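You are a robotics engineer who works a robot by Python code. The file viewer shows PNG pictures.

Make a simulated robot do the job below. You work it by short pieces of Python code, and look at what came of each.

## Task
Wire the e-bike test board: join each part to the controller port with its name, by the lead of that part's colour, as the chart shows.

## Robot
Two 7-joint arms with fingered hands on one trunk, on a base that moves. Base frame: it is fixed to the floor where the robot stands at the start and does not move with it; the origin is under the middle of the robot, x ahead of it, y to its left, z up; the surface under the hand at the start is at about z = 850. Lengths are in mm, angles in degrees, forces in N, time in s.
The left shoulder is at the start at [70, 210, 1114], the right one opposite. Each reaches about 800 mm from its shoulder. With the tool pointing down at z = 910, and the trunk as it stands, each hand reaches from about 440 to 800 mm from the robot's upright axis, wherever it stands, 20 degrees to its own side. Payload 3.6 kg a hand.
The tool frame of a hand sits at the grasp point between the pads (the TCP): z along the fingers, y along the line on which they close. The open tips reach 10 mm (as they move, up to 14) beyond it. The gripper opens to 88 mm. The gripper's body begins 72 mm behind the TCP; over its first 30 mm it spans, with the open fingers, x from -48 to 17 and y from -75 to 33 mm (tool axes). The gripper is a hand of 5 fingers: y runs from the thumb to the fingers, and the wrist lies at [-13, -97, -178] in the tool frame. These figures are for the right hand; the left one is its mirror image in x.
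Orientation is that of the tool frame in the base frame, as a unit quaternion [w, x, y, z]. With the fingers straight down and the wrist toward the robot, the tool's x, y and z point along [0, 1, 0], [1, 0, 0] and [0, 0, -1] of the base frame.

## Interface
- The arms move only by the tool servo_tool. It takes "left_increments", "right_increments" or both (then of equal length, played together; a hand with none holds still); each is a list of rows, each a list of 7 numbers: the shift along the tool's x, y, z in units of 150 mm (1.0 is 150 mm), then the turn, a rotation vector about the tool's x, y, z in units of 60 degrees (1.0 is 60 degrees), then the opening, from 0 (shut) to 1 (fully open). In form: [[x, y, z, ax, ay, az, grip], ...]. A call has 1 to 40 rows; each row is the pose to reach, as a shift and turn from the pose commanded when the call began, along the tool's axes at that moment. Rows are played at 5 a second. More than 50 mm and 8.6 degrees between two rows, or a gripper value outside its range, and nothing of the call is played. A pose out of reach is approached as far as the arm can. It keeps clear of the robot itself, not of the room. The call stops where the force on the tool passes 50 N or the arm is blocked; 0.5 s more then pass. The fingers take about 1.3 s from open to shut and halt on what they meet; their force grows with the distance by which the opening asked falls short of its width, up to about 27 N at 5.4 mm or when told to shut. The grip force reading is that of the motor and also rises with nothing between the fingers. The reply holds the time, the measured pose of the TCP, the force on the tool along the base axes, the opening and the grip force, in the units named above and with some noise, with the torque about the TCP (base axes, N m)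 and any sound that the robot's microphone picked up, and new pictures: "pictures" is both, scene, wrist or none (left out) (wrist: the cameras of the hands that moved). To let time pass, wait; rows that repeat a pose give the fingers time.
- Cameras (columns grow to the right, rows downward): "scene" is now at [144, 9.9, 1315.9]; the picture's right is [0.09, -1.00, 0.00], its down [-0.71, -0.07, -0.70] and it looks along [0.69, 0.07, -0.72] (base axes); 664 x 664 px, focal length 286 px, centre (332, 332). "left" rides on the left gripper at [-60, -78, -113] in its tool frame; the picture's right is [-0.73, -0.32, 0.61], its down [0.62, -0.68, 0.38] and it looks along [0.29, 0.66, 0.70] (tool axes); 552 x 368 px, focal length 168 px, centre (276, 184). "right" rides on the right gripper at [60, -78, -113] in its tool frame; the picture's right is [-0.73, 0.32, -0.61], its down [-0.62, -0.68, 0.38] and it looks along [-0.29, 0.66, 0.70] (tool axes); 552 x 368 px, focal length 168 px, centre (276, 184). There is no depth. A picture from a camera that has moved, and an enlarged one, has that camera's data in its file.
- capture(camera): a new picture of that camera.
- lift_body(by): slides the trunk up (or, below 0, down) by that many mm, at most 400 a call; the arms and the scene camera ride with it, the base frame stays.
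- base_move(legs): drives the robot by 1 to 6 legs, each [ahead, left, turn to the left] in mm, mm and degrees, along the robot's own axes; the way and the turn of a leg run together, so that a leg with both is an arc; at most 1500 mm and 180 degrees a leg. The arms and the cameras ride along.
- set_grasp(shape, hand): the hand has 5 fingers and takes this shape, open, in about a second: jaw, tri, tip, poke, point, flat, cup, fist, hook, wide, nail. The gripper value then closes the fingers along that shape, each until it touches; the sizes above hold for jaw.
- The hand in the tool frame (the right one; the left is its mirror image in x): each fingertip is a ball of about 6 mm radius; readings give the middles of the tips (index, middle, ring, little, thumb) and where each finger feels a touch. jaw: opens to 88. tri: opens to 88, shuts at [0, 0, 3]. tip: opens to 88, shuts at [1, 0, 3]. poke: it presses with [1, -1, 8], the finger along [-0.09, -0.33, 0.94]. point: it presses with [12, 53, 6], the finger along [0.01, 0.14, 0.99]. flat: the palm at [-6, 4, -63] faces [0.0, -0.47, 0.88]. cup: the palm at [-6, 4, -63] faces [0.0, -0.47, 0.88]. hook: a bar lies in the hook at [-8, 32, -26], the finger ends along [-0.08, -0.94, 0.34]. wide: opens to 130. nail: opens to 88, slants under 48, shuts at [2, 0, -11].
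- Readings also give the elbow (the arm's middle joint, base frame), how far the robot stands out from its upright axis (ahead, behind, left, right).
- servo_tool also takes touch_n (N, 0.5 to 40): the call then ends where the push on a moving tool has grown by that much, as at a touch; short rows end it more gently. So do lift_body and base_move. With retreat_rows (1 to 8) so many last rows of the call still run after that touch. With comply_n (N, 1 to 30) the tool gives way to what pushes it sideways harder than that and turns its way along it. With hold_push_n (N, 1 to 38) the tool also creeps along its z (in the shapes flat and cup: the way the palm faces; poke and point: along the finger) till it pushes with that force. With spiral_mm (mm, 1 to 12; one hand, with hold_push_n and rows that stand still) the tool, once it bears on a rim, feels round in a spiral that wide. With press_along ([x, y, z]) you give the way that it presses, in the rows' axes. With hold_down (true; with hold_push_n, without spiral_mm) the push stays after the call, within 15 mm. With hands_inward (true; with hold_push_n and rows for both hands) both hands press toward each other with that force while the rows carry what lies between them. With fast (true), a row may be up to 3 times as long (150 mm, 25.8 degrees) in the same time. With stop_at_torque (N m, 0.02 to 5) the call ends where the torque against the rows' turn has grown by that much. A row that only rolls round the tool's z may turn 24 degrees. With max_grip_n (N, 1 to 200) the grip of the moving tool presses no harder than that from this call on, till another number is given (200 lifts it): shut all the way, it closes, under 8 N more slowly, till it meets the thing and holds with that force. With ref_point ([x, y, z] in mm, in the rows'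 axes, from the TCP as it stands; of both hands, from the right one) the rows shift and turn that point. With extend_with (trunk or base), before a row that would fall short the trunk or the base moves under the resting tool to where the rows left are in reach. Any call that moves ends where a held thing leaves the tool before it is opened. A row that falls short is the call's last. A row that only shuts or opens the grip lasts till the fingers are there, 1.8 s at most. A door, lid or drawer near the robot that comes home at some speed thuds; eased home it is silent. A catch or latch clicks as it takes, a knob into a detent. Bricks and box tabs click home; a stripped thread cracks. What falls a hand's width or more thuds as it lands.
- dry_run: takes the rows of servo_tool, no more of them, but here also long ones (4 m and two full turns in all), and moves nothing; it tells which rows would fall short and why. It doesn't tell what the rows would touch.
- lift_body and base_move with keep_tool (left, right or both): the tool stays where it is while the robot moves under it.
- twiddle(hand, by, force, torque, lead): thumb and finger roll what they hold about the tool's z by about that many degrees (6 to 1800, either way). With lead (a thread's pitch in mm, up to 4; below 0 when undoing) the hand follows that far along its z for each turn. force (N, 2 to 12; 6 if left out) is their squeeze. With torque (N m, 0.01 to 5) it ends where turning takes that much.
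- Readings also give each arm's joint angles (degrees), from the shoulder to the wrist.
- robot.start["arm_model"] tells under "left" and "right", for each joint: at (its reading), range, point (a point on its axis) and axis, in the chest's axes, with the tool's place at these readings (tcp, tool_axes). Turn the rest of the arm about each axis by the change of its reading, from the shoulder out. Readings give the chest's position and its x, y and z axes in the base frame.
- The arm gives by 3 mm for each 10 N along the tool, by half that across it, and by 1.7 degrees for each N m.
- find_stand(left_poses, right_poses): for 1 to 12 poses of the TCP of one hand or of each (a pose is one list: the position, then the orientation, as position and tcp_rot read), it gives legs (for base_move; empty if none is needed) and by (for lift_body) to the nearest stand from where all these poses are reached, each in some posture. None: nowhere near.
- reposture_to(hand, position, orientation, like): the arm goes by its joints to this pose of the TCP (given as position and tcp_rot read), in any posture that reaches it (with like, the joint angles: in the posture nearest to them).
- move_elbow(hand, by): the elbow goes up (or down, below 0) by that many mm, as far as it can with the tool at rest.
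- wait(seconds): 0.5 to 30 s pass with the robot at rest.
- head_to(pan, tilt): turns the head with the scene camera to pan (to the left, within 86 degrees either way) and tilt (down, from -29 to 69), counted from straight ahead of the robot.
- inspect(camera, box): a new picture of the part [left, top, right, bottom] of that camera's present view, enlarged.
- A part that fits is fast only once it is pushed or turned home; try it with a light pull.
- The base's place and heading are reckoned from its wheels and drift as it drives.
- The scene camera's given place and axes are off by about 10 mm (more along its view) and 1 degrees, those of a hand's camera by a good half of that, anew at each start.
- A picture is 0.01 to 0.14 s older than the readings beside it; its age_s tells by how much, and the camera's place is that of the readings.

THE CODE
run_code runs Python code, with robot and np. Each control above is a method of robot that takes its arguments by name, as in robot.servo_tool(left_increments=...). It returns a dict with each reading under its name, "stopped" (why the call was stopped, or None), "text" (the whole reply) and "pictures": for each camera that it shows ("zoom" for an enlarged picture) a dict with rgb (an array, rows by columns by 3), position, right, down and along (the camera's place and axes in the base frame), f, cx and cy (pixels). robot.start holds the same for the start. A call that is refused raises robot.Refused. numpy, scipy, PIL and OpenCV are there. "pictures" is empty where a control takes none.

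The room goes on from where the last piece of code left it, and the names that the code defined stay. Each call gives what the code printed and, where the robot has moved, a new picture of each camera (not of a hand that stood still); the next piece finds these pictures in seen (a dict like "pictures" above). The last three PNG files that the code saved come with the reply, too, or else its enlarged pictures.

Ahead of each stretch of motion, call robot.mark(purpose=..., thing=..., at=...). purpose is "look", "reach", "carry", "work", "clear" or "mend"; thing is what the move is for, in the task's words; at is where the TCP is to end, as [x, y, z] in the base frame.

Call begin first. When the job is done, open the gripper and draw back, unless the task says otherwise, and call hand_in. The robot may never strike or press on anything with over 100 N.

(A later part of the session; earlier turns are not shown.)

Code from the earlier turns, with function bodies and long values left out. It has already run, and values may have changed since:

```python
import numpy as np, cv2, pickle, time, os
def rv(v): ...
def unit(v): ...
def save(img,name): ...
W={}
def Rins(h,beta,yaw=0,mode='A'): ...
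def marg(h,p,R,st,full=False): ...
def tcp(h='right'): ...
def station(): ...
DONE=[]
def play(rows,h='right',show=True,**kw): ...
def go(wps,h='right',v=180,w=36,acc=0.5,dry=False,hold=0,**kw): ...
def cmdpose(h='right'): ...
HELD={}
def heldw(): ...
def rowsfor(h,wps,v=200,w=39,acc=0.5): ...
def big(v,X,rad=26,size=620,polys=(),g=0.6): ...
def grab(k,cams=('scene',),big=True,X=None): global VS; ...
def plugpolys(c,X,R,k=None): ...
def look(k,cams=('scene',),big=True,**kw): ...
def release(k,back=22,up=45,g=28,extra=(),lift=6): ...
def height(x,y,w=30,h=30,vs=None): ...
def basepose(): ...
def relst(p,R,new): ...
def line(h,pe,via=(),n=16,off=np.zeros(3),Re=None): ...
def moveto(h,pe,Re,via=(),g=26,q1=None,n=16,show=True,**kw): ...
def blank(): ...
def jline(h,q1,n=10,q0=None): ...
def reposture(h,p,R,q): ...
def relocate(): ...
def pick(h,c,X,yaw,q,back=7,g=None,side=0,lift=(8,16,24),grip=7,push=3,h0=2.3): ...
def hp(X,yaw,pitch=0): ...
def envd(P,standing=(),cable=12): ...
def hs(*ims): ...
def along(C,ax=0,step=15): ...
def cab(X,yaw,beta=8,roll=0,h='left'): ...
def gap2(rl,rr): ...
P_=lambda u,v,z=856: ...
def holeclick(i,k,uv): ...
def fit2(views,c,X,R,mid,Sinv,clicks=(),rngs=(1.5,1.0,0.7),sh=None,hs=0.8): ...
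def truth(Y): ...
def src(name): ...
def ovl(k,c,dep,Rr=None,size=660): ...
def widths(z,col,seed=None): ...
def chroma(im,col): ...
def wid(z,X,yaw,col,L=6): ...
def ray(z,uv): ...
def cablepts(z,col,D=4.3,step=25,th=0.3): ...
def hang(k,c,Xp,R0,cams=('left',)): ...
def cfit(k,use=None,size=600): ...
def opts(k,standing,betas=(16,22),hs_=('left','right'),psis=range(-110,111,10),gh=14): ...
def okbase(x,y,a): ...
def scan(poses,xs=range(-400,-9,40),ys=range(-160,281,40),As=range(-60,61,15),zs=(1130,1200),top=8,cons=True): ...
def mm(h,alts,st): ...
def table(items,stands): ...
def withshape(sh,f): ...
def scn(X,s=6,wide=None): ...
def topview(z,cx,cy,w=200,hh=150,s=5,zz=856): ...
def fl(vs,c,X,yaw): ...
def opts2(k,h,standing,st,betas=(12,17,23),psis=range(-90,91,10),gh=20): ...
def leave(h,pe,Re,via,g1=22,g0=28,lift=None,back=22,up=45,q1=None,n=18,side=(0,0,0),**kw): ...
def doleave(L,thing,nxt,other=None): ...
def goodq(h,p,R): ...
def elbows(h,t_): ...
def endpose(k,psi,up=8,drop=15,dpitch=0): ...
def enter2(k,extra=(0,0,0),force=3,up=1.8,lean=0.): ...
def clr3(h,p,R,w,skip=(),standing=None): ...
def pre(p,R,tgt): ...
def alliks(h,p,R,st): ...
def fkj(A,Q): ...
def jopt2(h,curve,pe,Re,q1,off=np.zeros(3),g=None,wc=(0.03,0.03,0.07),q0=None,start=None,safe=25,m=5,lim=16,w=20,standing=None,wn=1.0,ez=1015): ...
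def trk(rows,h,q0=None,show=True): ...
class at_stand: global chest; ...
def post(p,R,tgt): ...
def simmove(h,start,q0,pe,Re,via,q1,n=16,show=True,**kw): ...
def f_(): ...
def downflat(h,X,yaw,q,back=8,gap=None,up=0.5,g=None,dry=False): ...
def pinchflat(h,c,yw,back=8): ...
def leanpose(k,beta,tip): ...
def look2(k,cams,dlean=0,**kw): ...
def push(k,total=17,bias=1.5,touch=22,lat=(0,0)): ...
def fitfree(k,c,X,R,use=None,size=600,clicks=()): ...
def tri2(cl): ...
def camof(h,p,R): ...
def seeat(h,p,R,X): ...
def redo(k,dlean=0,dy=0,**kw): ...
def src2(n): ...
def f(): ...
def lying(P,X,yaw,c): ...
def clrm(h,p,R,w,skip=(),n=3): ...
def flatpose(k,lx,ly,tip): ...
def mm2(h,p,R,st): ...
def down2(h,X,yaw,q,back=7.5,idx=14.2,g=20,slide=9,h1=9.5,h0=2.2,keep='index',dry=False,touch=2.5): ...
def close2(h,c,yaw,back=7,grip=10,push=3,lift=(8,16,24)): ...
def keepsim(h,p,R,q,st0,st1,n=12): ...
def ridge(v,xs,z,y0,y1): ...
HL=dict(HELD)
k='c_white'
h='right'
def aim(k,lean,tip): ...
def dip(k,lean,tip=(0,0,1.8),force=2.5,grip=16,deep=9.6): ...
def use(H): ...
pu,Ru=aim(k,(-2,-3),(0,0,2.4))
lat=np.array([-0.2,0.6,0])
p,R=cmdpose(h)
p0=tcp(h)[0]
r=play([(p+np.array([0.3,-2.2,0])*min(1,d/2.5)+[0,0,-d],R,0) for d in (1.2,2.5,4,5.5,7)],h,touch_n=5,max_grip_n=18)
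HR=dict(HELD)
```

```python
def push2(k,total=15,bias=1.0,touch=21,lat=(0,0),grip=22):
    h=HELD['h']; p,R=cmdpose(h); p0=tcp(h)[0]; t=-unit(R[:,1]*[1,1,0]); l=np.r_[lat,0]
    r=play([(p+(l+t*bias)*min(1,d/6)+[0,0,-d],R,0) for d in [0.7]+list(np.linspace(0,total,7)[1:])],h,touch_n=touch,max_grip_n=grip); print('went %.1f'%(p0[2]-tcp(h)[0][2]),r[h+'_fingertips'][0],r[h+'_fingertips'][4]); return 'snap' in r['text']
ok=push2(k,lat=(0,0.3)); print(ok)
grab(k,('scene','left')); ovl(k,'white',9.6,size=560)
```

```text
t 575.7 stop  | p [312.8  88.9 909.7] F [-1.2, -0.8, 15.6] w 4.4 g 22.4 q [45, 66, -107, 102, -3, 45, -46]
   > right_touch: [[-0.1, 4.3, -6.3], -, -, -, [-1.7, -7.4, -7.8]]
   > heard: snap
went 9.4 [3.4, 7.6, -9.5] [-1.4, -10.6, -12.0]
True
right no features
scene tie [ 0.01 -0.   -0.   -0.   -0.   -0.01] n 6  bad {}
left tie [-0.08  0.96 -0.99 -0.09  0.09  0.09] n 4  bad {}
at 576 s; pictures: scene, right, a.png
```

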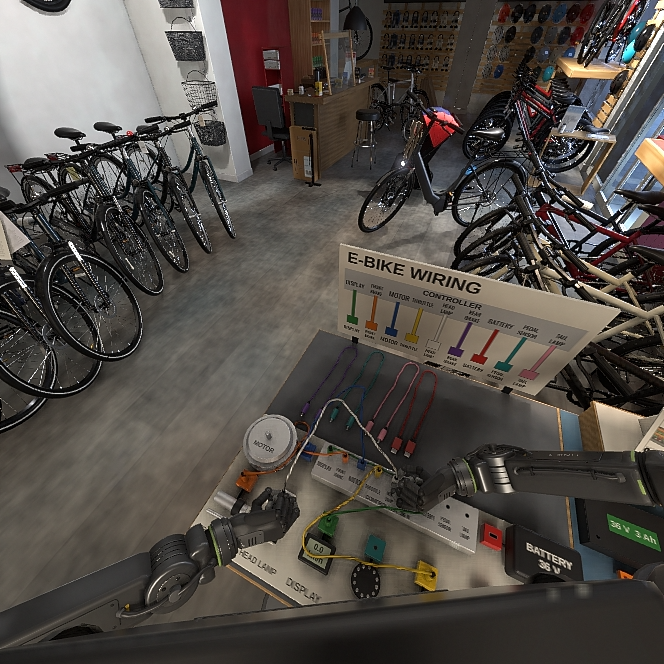

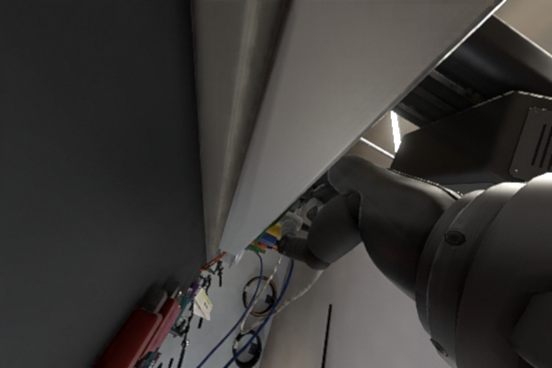

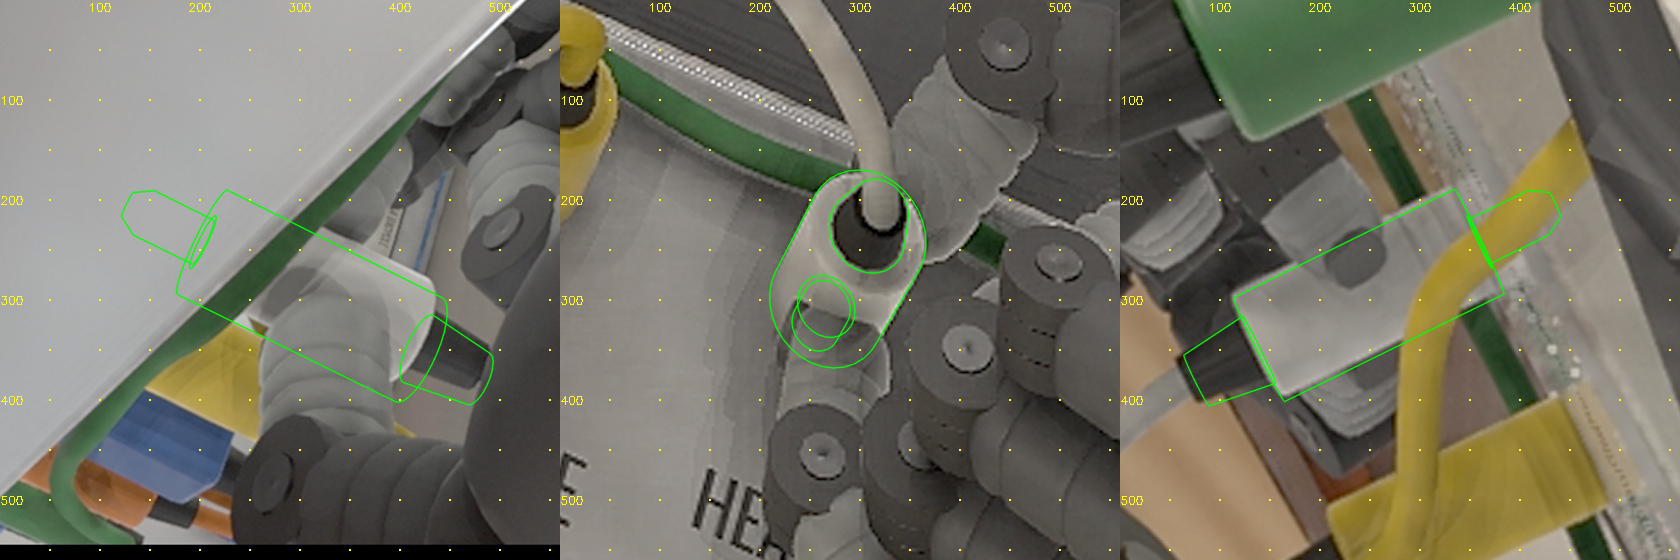

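```python
DONE.append('c_white'); p,R=tcp('right'); Xv=W['p_white']+[0,0,18]
for be,ps in ((35,82),(45,82),(35,60),(25,70),(55,70),(20,100),(10,90)):
    Rv=Rins('right',be,ps); pv=np.array([310,60,1010.]); print(be,ps,seeat('right',pv,Rv,Xv),marg('right',pv,Rv,station()))
use(HL); look('p_white',('scene',),size=600); HL=dict(HELD)
```

```text
35 82 (array([ 370.,  -77., 1026.]), array([245., 197.])) 14
45 82 (array([ 370.,  -72., 1047.]), array([259., 205.])) 12
35 60 (array([ 314.,  -89., 1026.]), array([255., 160.])) 5
25 70 (array([ 340.,  -87., 1003.]), array([241., 167.])) 12
55 70 (array([ 344.,  -74., 1068.]), array([275., 192.])) 6
20 100 (array([409., -51., 992.]), array([208., 211.])) 24
10 90 (array([388., -62., 971.]), array([204., 182.])) 26
left tie [-0.09  0.96 -0.99 -0.09  0.09  0.09] n 4  bad {}
scene tie [ 0.01 -0.02 -0.02 -0.01 -0.   -0.01] n 3  bad {}
pts [('l', 0, 53), ('l', 1, 3)] shift [-0.  0. -0.] sd tip [2.16 1.43 1.12] sd ang [1.64 2.69]
held: pitch -1.4 skew -3.7 pinch (h,side,fwd) [  3.22  -0.61 -10.57]
TIP-HOLE [-15.44  -1.24   9.06] lean xy deg [-22.36  -0.4 ] wide
at 576 s; pictures: a.png
```

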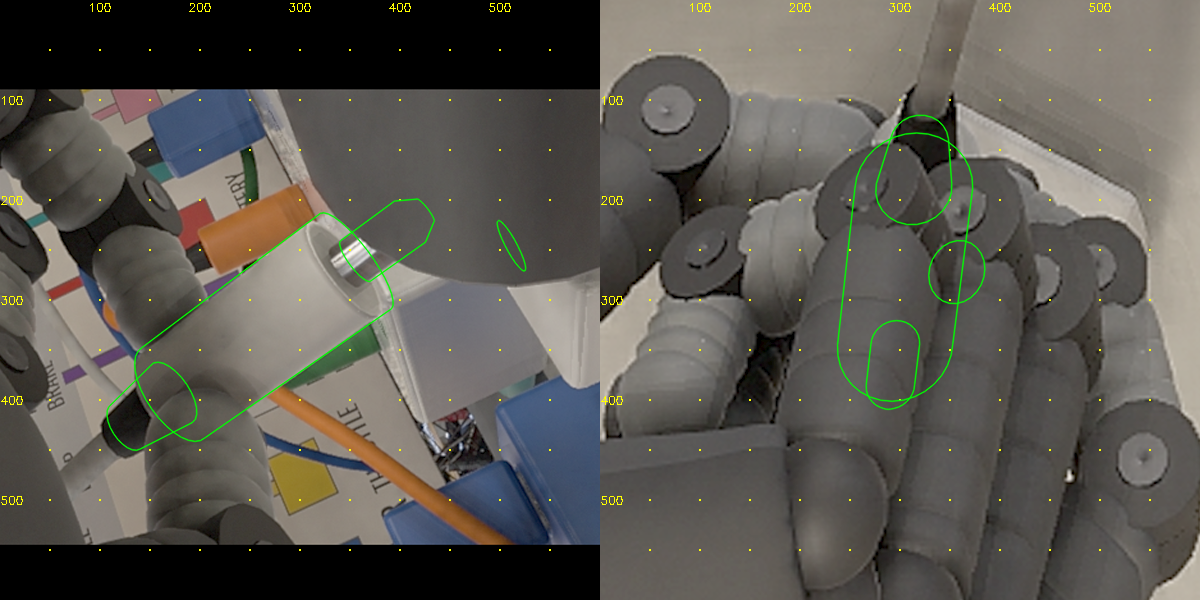

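```python
out=[]
for pv in ([250,130,1030],[230,150,1040],[270,120,1020],[280,150,1040],[220,110,1020]):
  for be in (5,15,25):
    for ps in (75,90,105):
        Rv=Rins('right',be,ps); c_,u_=seeat('right',np.array(pv,float),Rv,Xv); m_=marg('right',np.array(pv,float),Rv,station())
        if m_>12 and u_[0]<225: out.append((round(np.linalg.norm(c_-Xv)),pv,be,ps,c_.tolist(),u_.tolist(),m_))
for o in sorted(out)[:14]: print(o)
blank()
```

```text
(271, [230, 150, 1040], 5, 105, [336.0, 56.0, 990.0], [132.0, 185.0], 23)
(278, [230, 150, 1040], 5, 90, [308.0, 32.0, 990.0], [154.0, 167.0], 15)
(284, [230, 150, 1040], 15, 105, [338.0, 50.0, 1011.0], [151.0, 203.0], 18)
(294, [220, 110, 1020], 5, 105, [326.0, 16.0, 970.0], [136.0, 216.0], 23)
(294, [250, 130, 1030], 5, 105, [356.0, 36.0, 980.0], [150.0, 190.0], 26)
(295, [230, 150, 1040], 25, 105, [338.0, 47.0, 1033.0], [168.0, 217.0], 14)
(299, [280, 150, 1040], 5, 75, [325.0, 16.0, 990.0], [195.0, 128.0], 15)
(299, [280, 150, 1040], 5, 105, [386.0, 56.0, 990.0], [162.0, 167.0], 26)
(301, [250, 130, 1030], 5, 90, [328.0, 12.0, 980.0], [170.0, 170.0], 19)
(301, [280, 150, 1040], 5, 90, [358.0, 32.0, 990.0], [180.0, 147.0], 22)
(305, [220, 110, 1020], 5, 90, [298.0, -8.0, 970.0], [160.0, 193.0], 16)
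(305, [220, 110, 1020], 15, 105, [328.0, 10.0, 991.0], [156.0, 231.0], 17)
(306, [250, 130, 1030], 15, 105, [358.0, 30.0, 1001.0], [167.0, 206.0], 21)
(311, [270, 120, 1020], 5, 105, [376.0, 26.0, 970.0], [164.0, 190.0], 24)
at 576 s; pictures: a.png
```

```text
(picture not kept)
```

```python
pv=np.array([232,145,1040.]); Rv=Rins('right',15,100)
L=leave('right',pv,Rv,via=[[285,65,1020]],g1=24,g0=24,q1=goodq('right',pv,Rv),n=12); gap2([tcp('left')+(0,)],L['rows']); blank()
```

```text
goal q 16 [66, 66, -113, 128, -22, 36, -20] [60, 67, -107, 128, -26, 37, -16]
   [293.  67. 988.] z [ 0.   1.  -0.3] [53, 78, -109, 117, -12, 46, -36]
   [ 274.   87. 1013.] z [-0.   1.  -0.3] [57, 77, -109, 123, -17, 44, -30]
   [ 253.  115. 1030.] z [-0.1  1.  -0.3] [60, 73, -109, 126, -21, 40, -24]
   [ 232.  145. 1040.] z [-0.2  1.  -0.3] [63, 66, -110, 128, -24, 36, -18]
rows 8 clear [(5.5, 'c_white', 13, 0)] | dry: every row is in reach 
track: max err 0.0 min margin 16 end q [  62.   66. -109.  128.  -25.   37.  -17.] max step 7.0
[36, 35, 35, 29, 23, 18, 16, 16]
hands gap 126
at 576 s; pictures: scene, a.png
```

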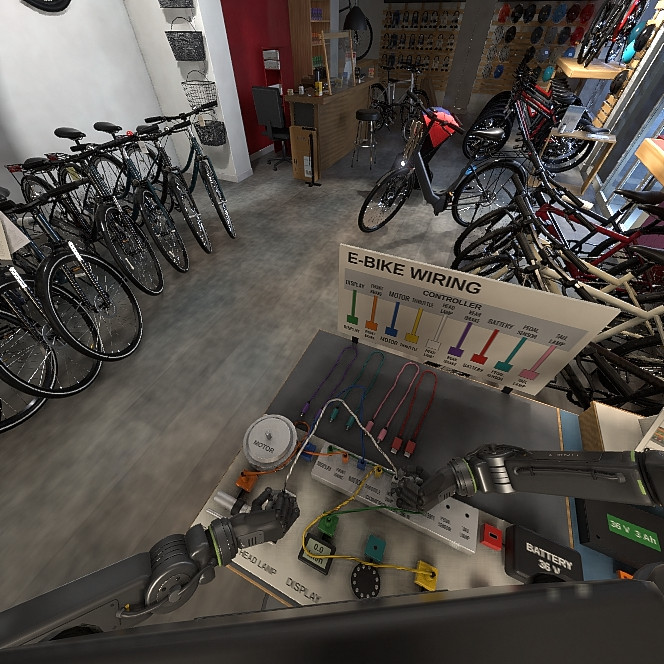

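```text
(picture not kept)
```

```python
pl_,Rl_=cmdpose('left'); rl=rowsfor('left',[(pl_+[14,1,-2],Rl_,0)],v=20)
doleave(L,'white plug in the HEAD LAMP port',('look','HEAD LAMP socket, for the other white plug'),other=rl)
use(HL); k='p_white'; h='left'; look2(k,('right','scene'),size=600,rngs=(2.0,1.4,1.0,0.6)); HL=dict(HELD)
```

```text
t 577.6 stop  | p [316.5  87.2 910. ] F [-0.3, 0.5, -0.1] w 24.3 g 0.2 q [45, 66, -107, 102, -3, 45, -46]
t 580.0 stop  | p [221.9 270.  924.1] F [-0.3, 0.4, 1.0] w 6.1 g 9.1 q [-5, 56, -60, 122, -122, -5, 69]
   > left_touch: [[-4.6, 4.6, -8.3], -, -, -, [-4.3, -7.7, -10.3]]
t 580.0 stop  | p [ 233.4  143.9 1038.5] F [-0.3, 0.0, -0.1] w 24.3 g 0.1 q [64, 67, -111, 129, -24, 36, -18]
left tie [ 1.05  1.12 -0.69 -0.15  0.13  0.12] n 3  bad {}
right tie [ 1.14  0.34  0.13  0.06 -0.04 -0.11] n 3 hole bad {}
scene tie [-0.01 -0.03  0.01 -0.01  0.    0.  ] n 2  bad {}
pts [('l', 0, 49), ('l', 1, 22), ('r', 0, 55), ('r', 1, 12), ('s', 0, 7)] shift [ 2.37  0.38 -0.79] sd tip [0.32 0.49 0.24] sd ang [0.75 0.52]
held: pitch -2.4 skew -1.3 pinch (h,side,fwd) [ 3.23 -0.17 -8.71]
TIP-HOLE [ 2.61 -1.79  7.12] lean xy deg [-23.27  -3.03] wide
at 580 s; pictures: scene, right, left, a.png
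```

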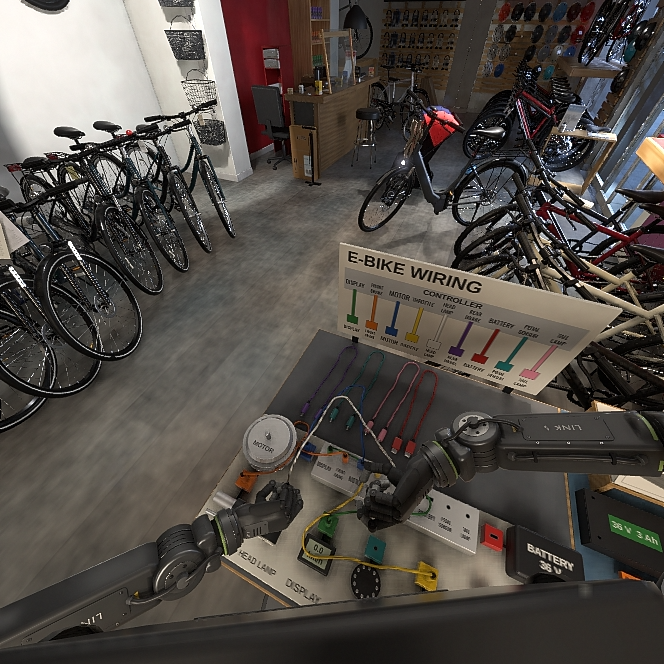

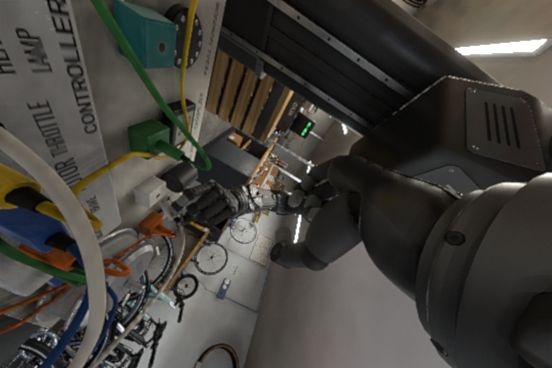

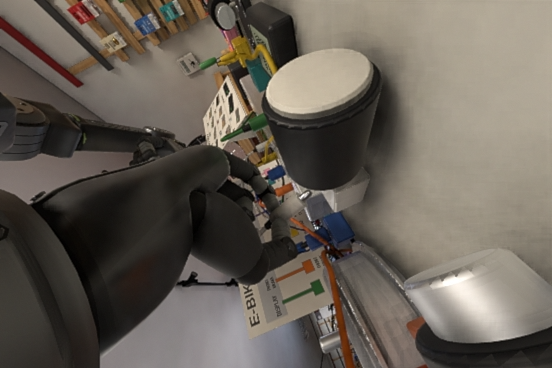

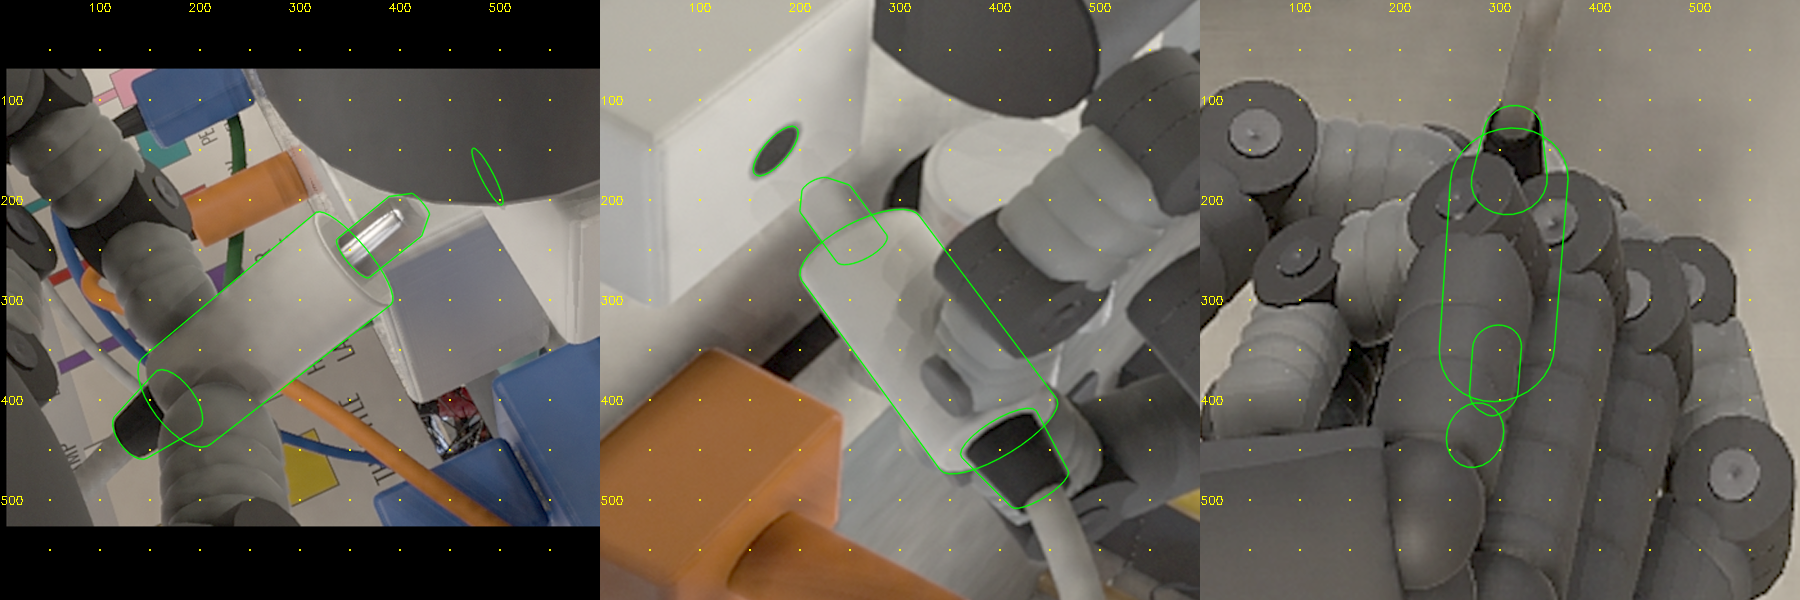

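```python
pu,Ru=aim(k,(-21,-2),(1.0,0,2.2)); print(np.degrees(np.arcsin(-Ru[2,2])),clr3(h,pu,Ru,13,skip=(k,)),clr3(h,pu+[-13,0,-12],Ru,13,skip=(k,)))
robot.mark(purpose='work',thing='white plug into the HEAD LAMP socket',at=[float(x) for x in pu+[-13,0,-10]])
r=go([(pu,Ru,0)],h,v=40,w=20,acc=0.2,hold=1,max_grip_n=18)
look2(k,('right','scene'),size=600,rngs=(2.0,1.4,1.0,0.6)); HL=dict(HELD)
```

```text
18.528568018213978 [(17.1, 'fbrake', 69), (21.2, 'lamp', 20), (23.4, 'board', 69)] [(8.1, 'lamp', 19), (11.7, 'board', 69), (19.6, 'b_white', 13)]
t 581.6 stop  | p [220.7 271.1 919.3] F [-0.3, -0.5, 0.1] w 6.0 g 8.0 q [-1, 57, -66, 120, -125, -10, 70]
   > left_touch: [[-4.6, 4.7, -8.5], -, -, -, [-4.0, -7.3, -9.7]]
left tie [ 0.21  0.59 -0.74 -0.03  0.08  0.05] n 3  bad {}
right tie [ 1.12  0.45  0.14  0.06 -0.04 -0.11] n 3 hole bad {}
scene tie [-0.01 -0.01  0.04 -0.    0.    0.  ] n 2  bad {}
pts [('l', 0, 38), ('l', 1, 9), ('r', 0, 38), ('r', 1, 18), ('s', 0, 3)] shift [ 2.22 -0.58 -0.61] sd tip [0.37 0.55 0.32] sd ang [0.75 0.52]
held: pitch -2.4 skew -1.0 pinch (h,side,fwd) [ 3.17 -0.15 -8.7 ]
TIP-HOLE [1.54 0.37 1.75] lean xy deg [-21.03  -2.  ] wide
at 582 s; pictures: scene, left, a.png
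```

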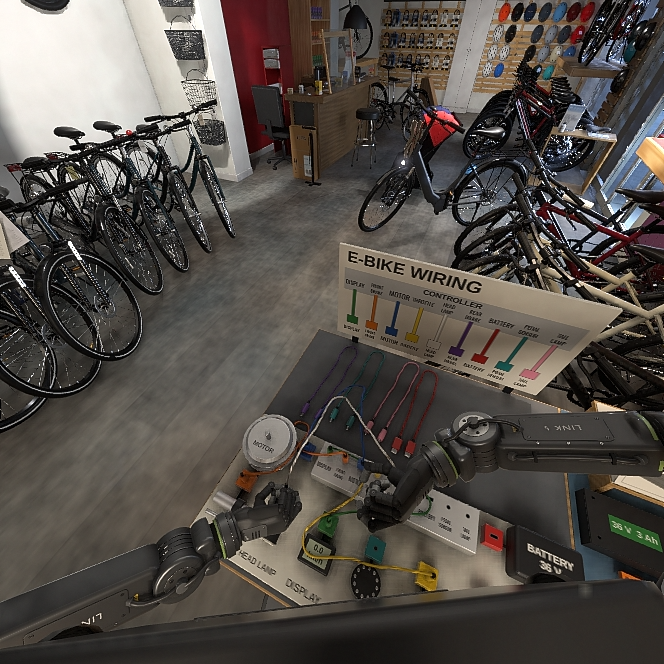

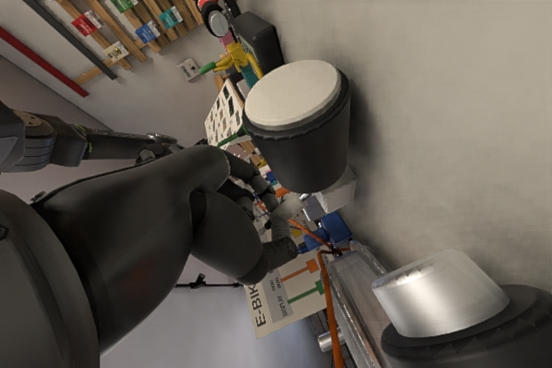

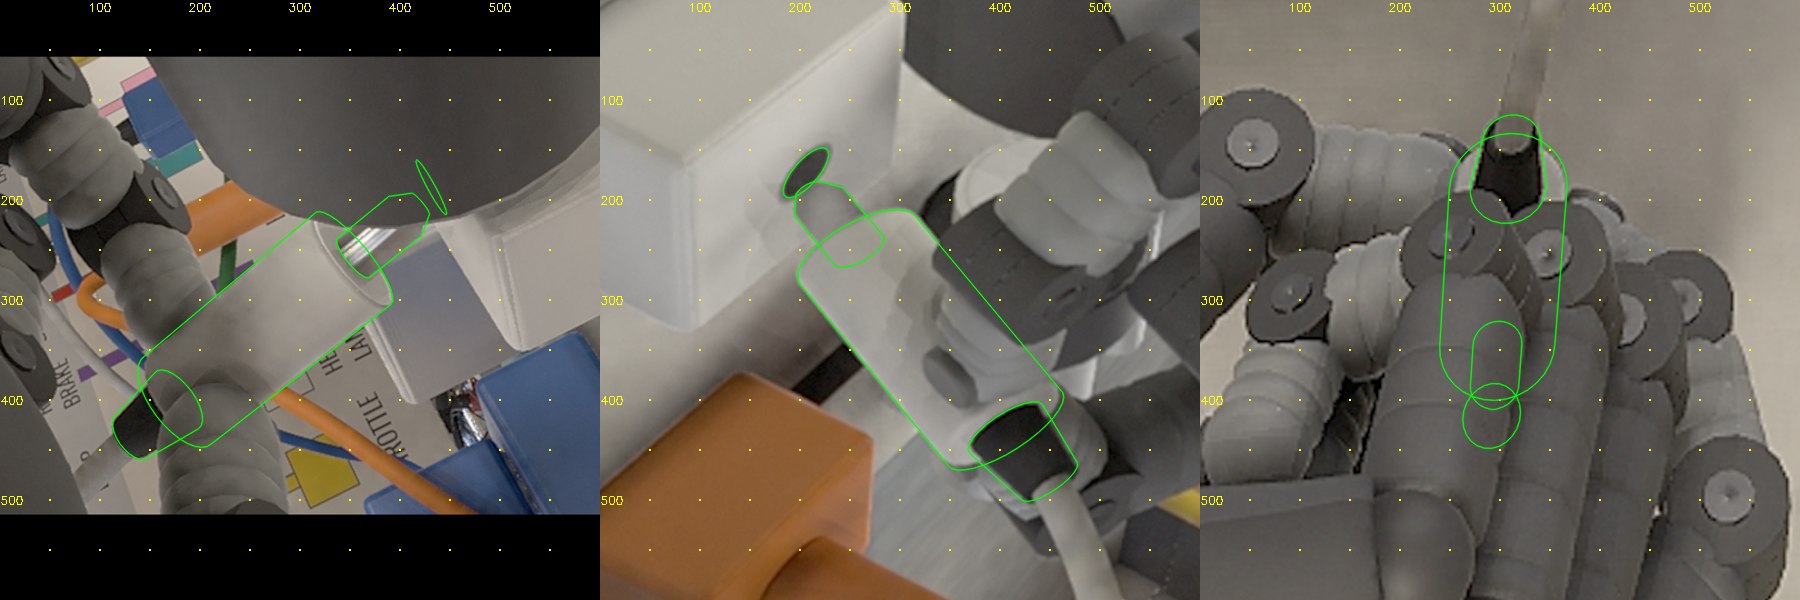

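```python
p,R=cmdpose(h); p0=tcp(h)[0]
r=play([(p+[-0.7-0.36*d,-0.55,-d],R,0) for d in (0.4,1.8,3.2,4.6,6.0)],h,touch_n=2.2,max_grip_n=14); print('moved',(tcp(h)[0]-p0).round(1),r['left_fingertips'][0],r['left_fingertips'][4])
look2(k,('right','scene'),size=600,rngs=(2.0,1.4,1.0,0.6)); HL=dict(HELD)
```

```text
t 583.2 stop stopped in row 5 (left hand): the force on the tool changed by as much as w | p [218.5 271.3 914.7] F [0.3, -1.2, 1.7] w 5.6 g 7.9 q [0, 57, -66, 120, -125, -11, 70]
   > left_touch: [[-2.6, 5.3, -9.1], -, -, -, [-3.0, -6.9, -8.9]]
moved [-2.2  0.1 -4.6] [-3.0, 7.4, -10.0] [-4.2, -12.6, -11.7]
left tie [ 0.79 -0.26 -0.84 -0.06  0.13 -0.03] n 4  bad {}
right tie [ 1.1   0.84 -0.1   0.01 -0.01 -0.04] n 2  bad {}
scene tie [-0.01 -0.02  0.03 -0.01 -0.    0.  ] n 2  bad {}
pts [('l', 0, 34), ('r', 0, 47), ('r', 1, 21), ('s', 0, 10)] shift [ 2.87 -1.1  -1.12] sd tip [0.41 0.68 0.33] sd ang [1.13 0.55]
held: pitch 0.3 skew 3.5 pinch (h,side,fwd) [ 3.09  0.3  -8.31]
TIP-HOLE [ 2.26 -2.56 -0.71] lean xy deg [-17.84  -6.22] wide
at 583 s; pictures: scene, a.png
```

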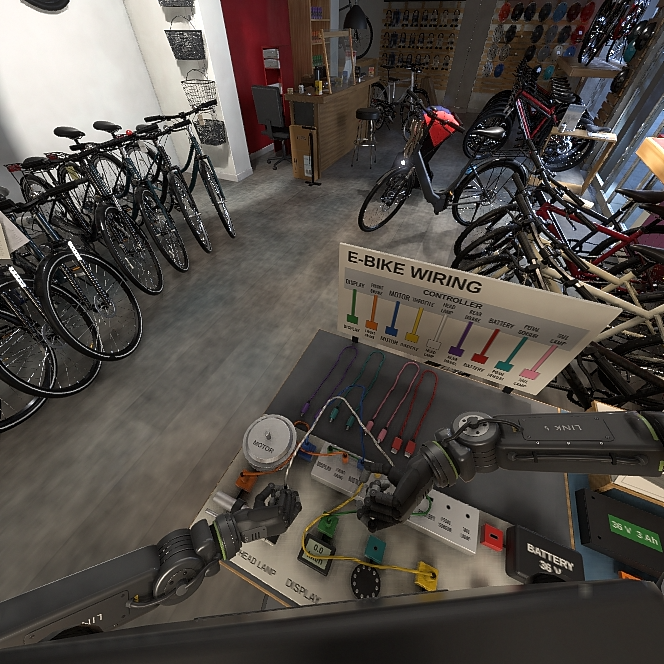

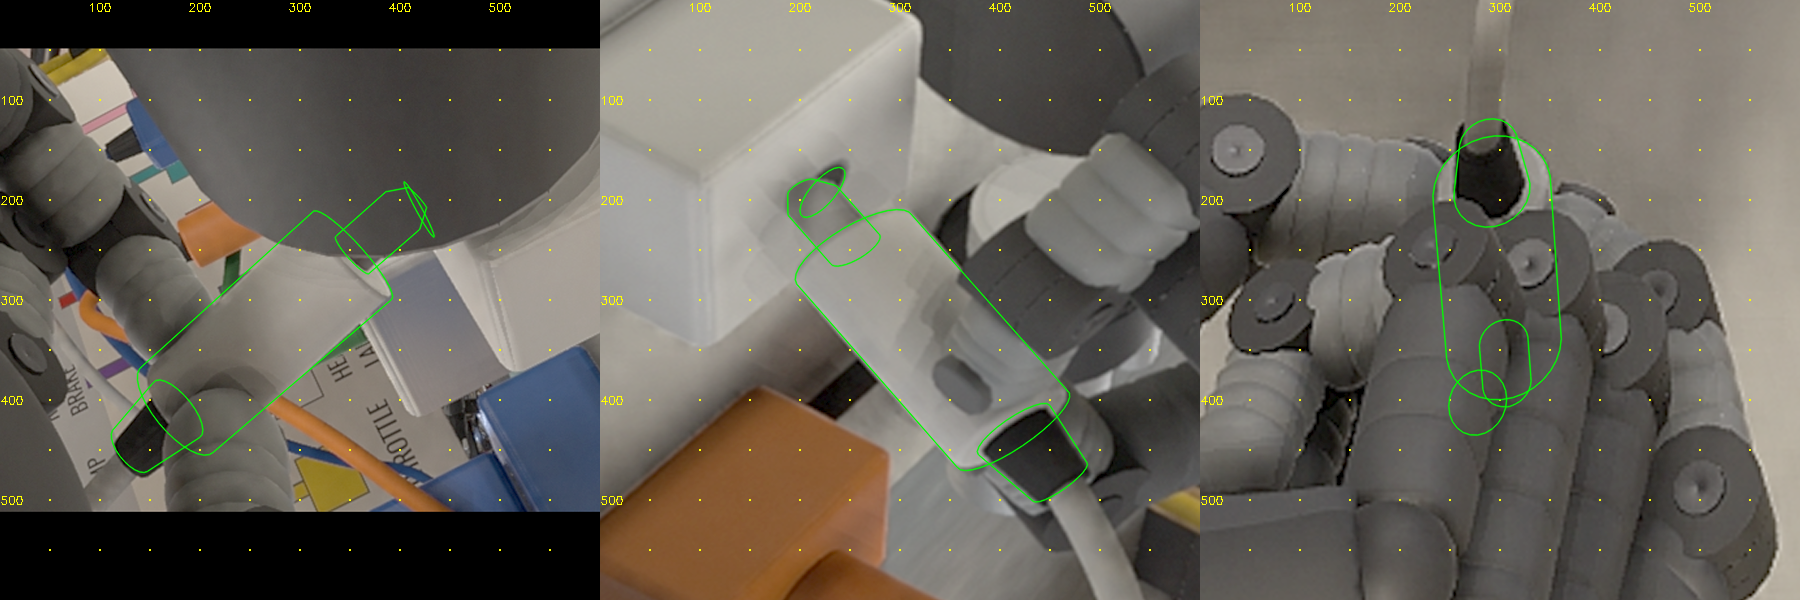

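```python
p,R=cmdpose(h); p0=tcp(h)[0]
r=play([(p+[-0.3,0,2.6],R,0),(p+[-1.2,0.3,3.0],R,0),(p+[-1.2,0.3,3.0],R,0)],h,max_grip_n=14); print('moved',(tcp(h)[0]-p0).round(1),r['left_fingertips'][0],r['left_fingertips'][4])
look2(k,('right','scene'),size=600,rngs=(2.0,1.4,1.0,0.6)); HL=dict(HELD)
save(big(VS[1],W[k]+[0,0,4],rad=12,size=700,g=0.8,polys=[plugpolys('white',*heldw(),k)[-1]]),'b')
```

```text
t 583.8 stop  | p [217.  271.6 918.5] F [-0.3, -1.6, 1.2] w 5.5 g 6.0 q [-1, 58, -66, 121, -125, -11, 70]
   > left_touch: [[-2.7, 4.9, -8.3], -, -, -, [-2.8, -7.1, -9.3]]
moved [-1.5  0.3  3.8] [-3.0, 7.4, -10.0] [-2.3, -12.0, -11.6]
left tie [ 0.67  0.4  -0.73 -0.02  0.11  0.03] n 3  bad {}
right tie [ 1.16  0.34  0.21  0.07 -0.05 -0.13] n 3 hole bad {}
scene tie [ 0.01 -0.01 -0.02 -0.01 -0.   -0.  ] n 2  bad {}
pts [('l', 0, 40), ('l', 1, 8), ('r', 0, 42), ('r', 1, 19), ('s', 0, 7)] shift [ 2.99  0.04 -0.74] sd tip [0.36 0.57 0.3 ] sd ang [0.9  0.51]
held: pitch 0.4 skew 1.3 pinch (h,side,fwd) [ 3.39 -0.23 -9.38]
TIP-HOLE [ 0.86 -0.13  1.67] lean xy deg [-18.06  -3.91] wide
at 584 s; pictures: scene, a.png, b.png
```

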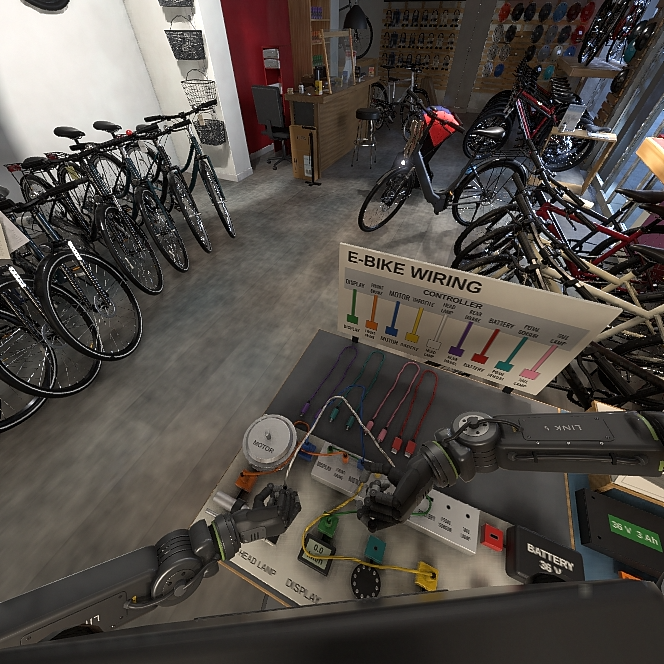

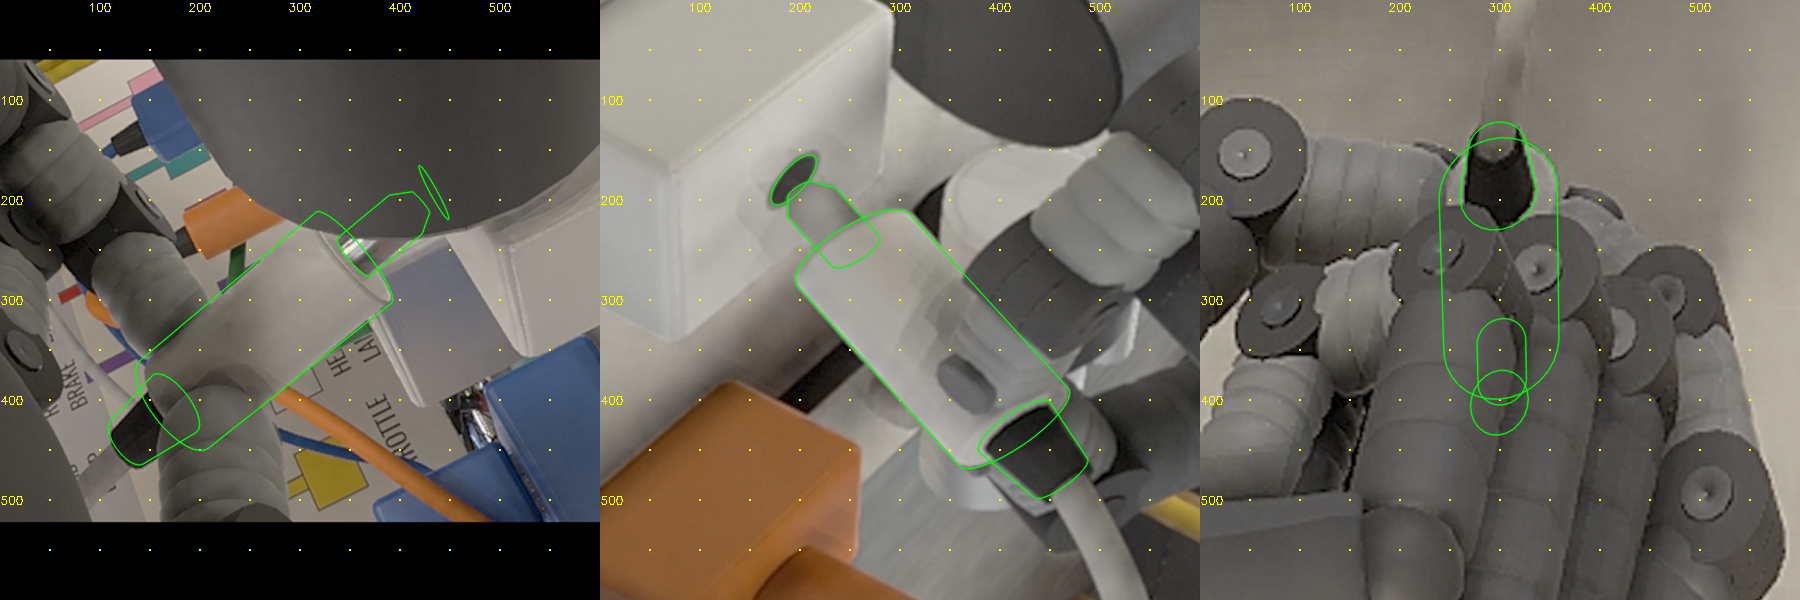

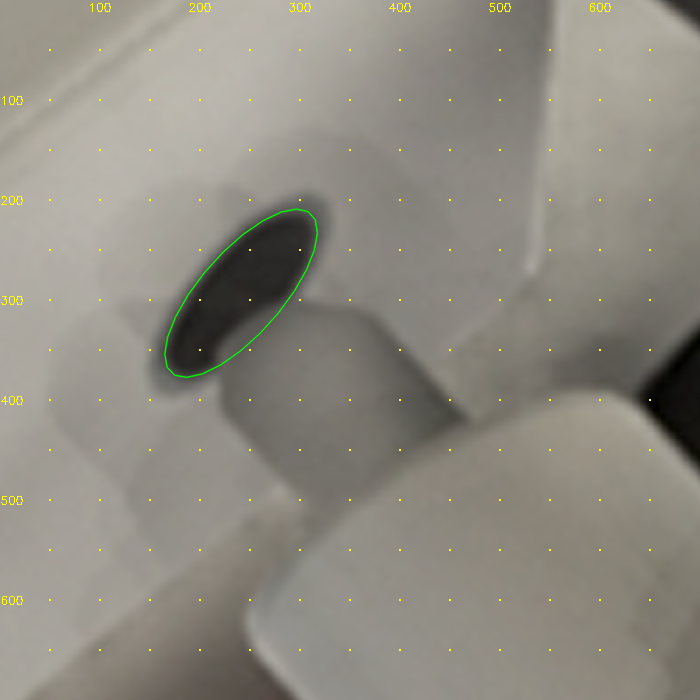

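```python
p,R=cmdpose(h); p0=tcp(h)[0]
r=play([(p+[-0.85-0.33*d,0.1-0.05*d,-d],R,0) for d in (0,1.2,2.4,3.6,4.8,6.0)],h,touch_n=2.2,max_grip_n=14); print('moved',(tcp(h)[0]-p0).round(1),r['left_fingertips'][0],r['left_fingertips'][4])
look2(k,('right','scene'),size=600,rngs=(2.0,1.4,1.0,0.6)); HL=dict(HELD)
save(big(VS[1],W[k]+[0,0,4],rad=12,size=700,g=0.8),'b')
```

```text
t 585.9 stop stopped in row 6 (left hand): the force on the tool changed by as much as w | p [216.7 269.9 914.4] F [1.0, -0.6, 2.1] w 6.2 g 8.2 q [0, 57, -67, 120, -126, -12, 71]
   > left_touch: [[-2.7, 4.8, -8.3], -, -, -, [-2.1, -7.4, -9.4]]
moved [-0.3 -1.7 -4.1] [-3.9, 8.6, -10.3] [-1.9, -12.1, -11.3]
left tie [-0.14  0.86 -1.21 -0.15  0.14  0.05] n 4  bad {}
right tie [ 1.08  0.83 -0.1   0.01 -0.01 -0.03] n 2  bad {}
scene tie [ 0.01 -0.01 -0.01 -0.01 -0.    0.  ] n 2  bad {}
pts [('l', 0, 39), ('l', 1, 3), ('r', 0, 41), ('r', 1, 12), ('s', 0, 8)] shift [ 2.26 -0.36 -1.06] sd tip [0.38 0.6  0.35] sd ang [0.95 0.53]
held: pitch 0.6 skew -2.0 pinch (h,side,fwd) [ 3.8  -0.29 -8.59]
TIP-HOLE [-0.59  0.98 -1.8 ] lean xy deg [-18.13  -0.83] wide
at 586 s; pictures: scene, left, a.png, b.png
```

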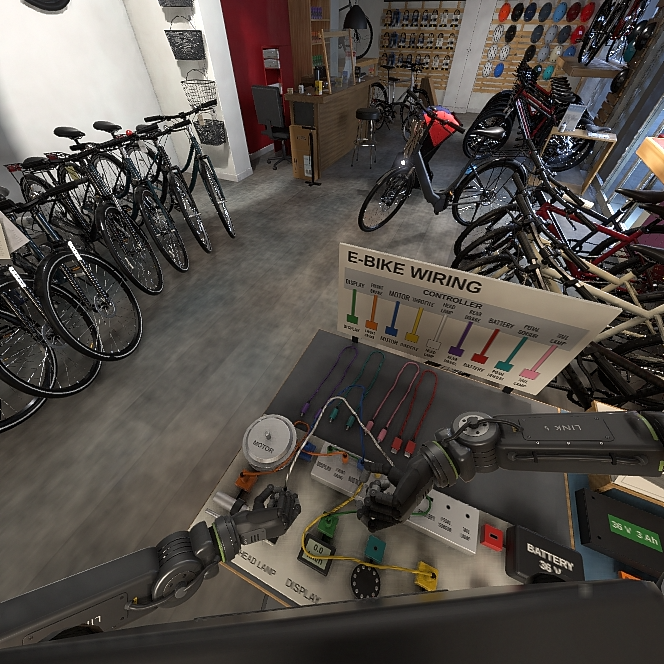

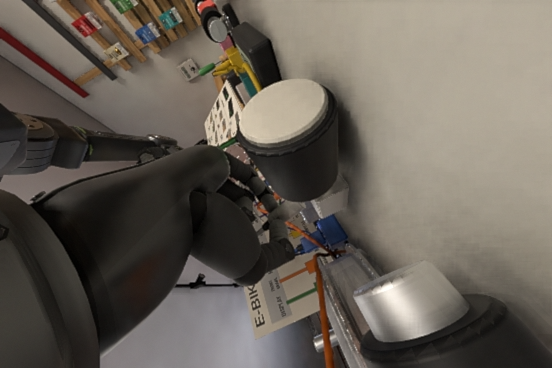

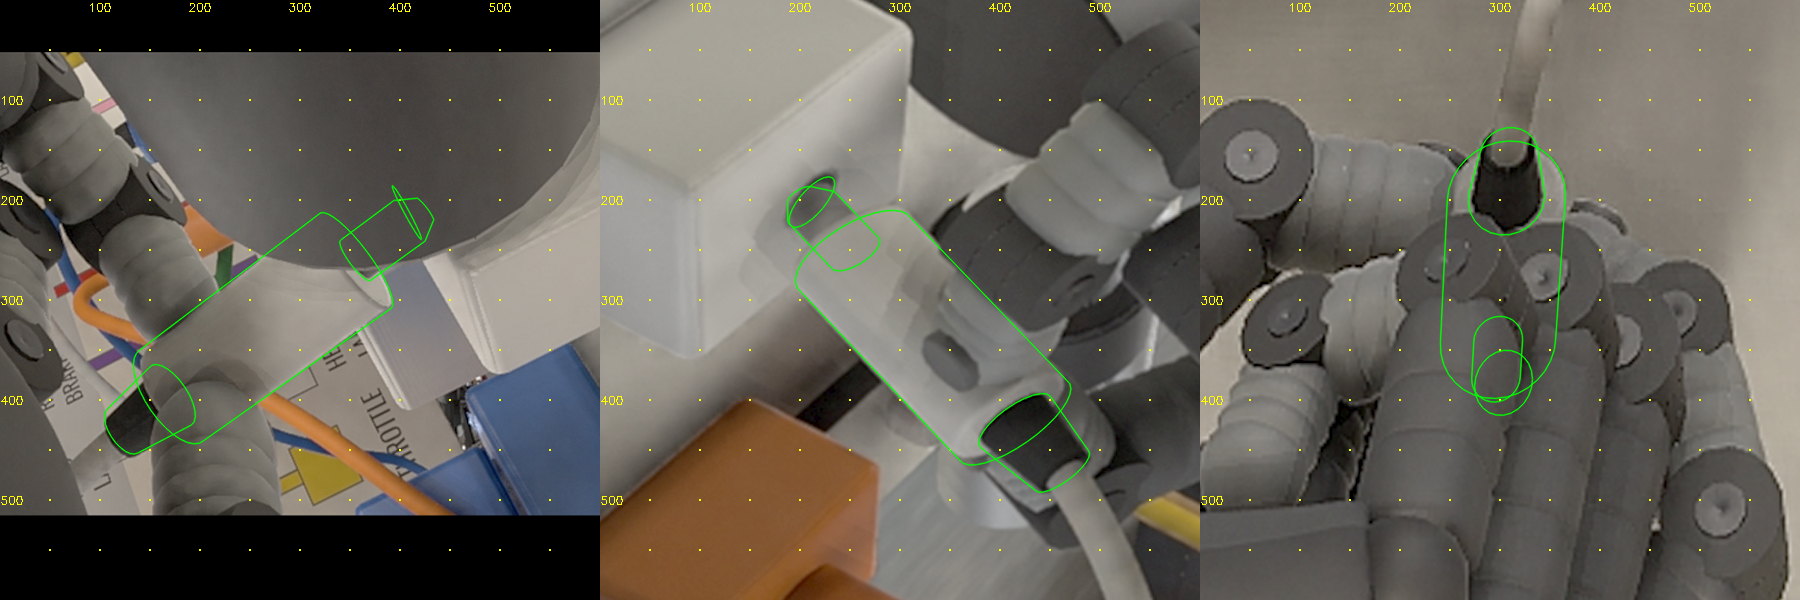

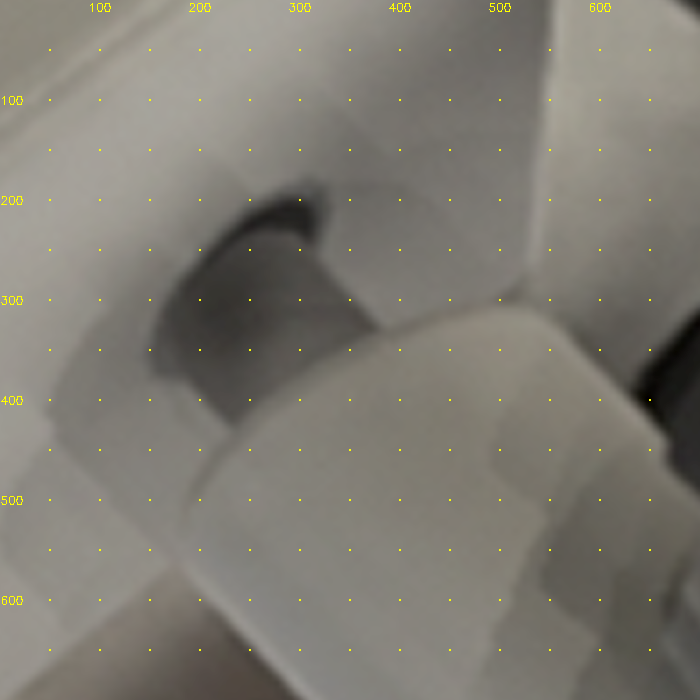

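```python
p,R=cmdpose(h); p0=tcp(h)[0]
r=play([(p+[-d,0.02*d,-0.5],R,0) for d in (2,4.5,7,9,10,10)],h,touch_n=5,max_grip_n=10); print('moved',(tcp(h)[0]-p0).round(1),r['left_fingertips'][0],r['left_fingertips'][4])
look2(k,('right','scene'),dlean=-17,size=600,rngs=(2.4,1.6,1.0,0.6)); HL=dict(HELD)
save(big(VS[1],W[k]+[0,0,4],rad=12,size=700,g=0.8),'b')
```

```text
t 587.3 stop  | p [204.9 270.9 914. ] F [1.7, 0.0, 2.0] w 5.5 g 9.5 q [-1, 59, -68, 120, -126, -14, 70]
   > left_touch: [[-4.1, 6.0, -7.9], -, -, -, [-1.9, -6.4, -8.9]]
moved [-11.8   1.   -0.4] [-3.9, 8.6, -10.3] [-2.3, -11.1, -12.9]
left tie [-0.03  1.36 -0.58 -0.08  0.05  0.13] n 3  bad {}
right tie [ 1.13  0.85 -0.09  0.01 -0.01 -0.03] n 2  bad {}
scene tie [-0.01 -0.01  0.01 -0.    0.   -0.  ] n 2  bad {}
pts [('l', 0, 31), ('r', 0, 59), ('r', 1, 13), ('s', 0, 11)] shift [ 2.54  0.14 -0.6 ] sd tip [0.48 0.78 0.37] sd ang [1.27 0.71]
held: pitch 16.5 skew -2.5 pinch (h,side,fwd) [  4.11  -0.75 -10.29]
TIP-HOLE [-1.44  1.92 -3.33] lean xy deg [-2.28  1.21] wide
at 587 s; pictures: scene, left, a.png, b.png
```

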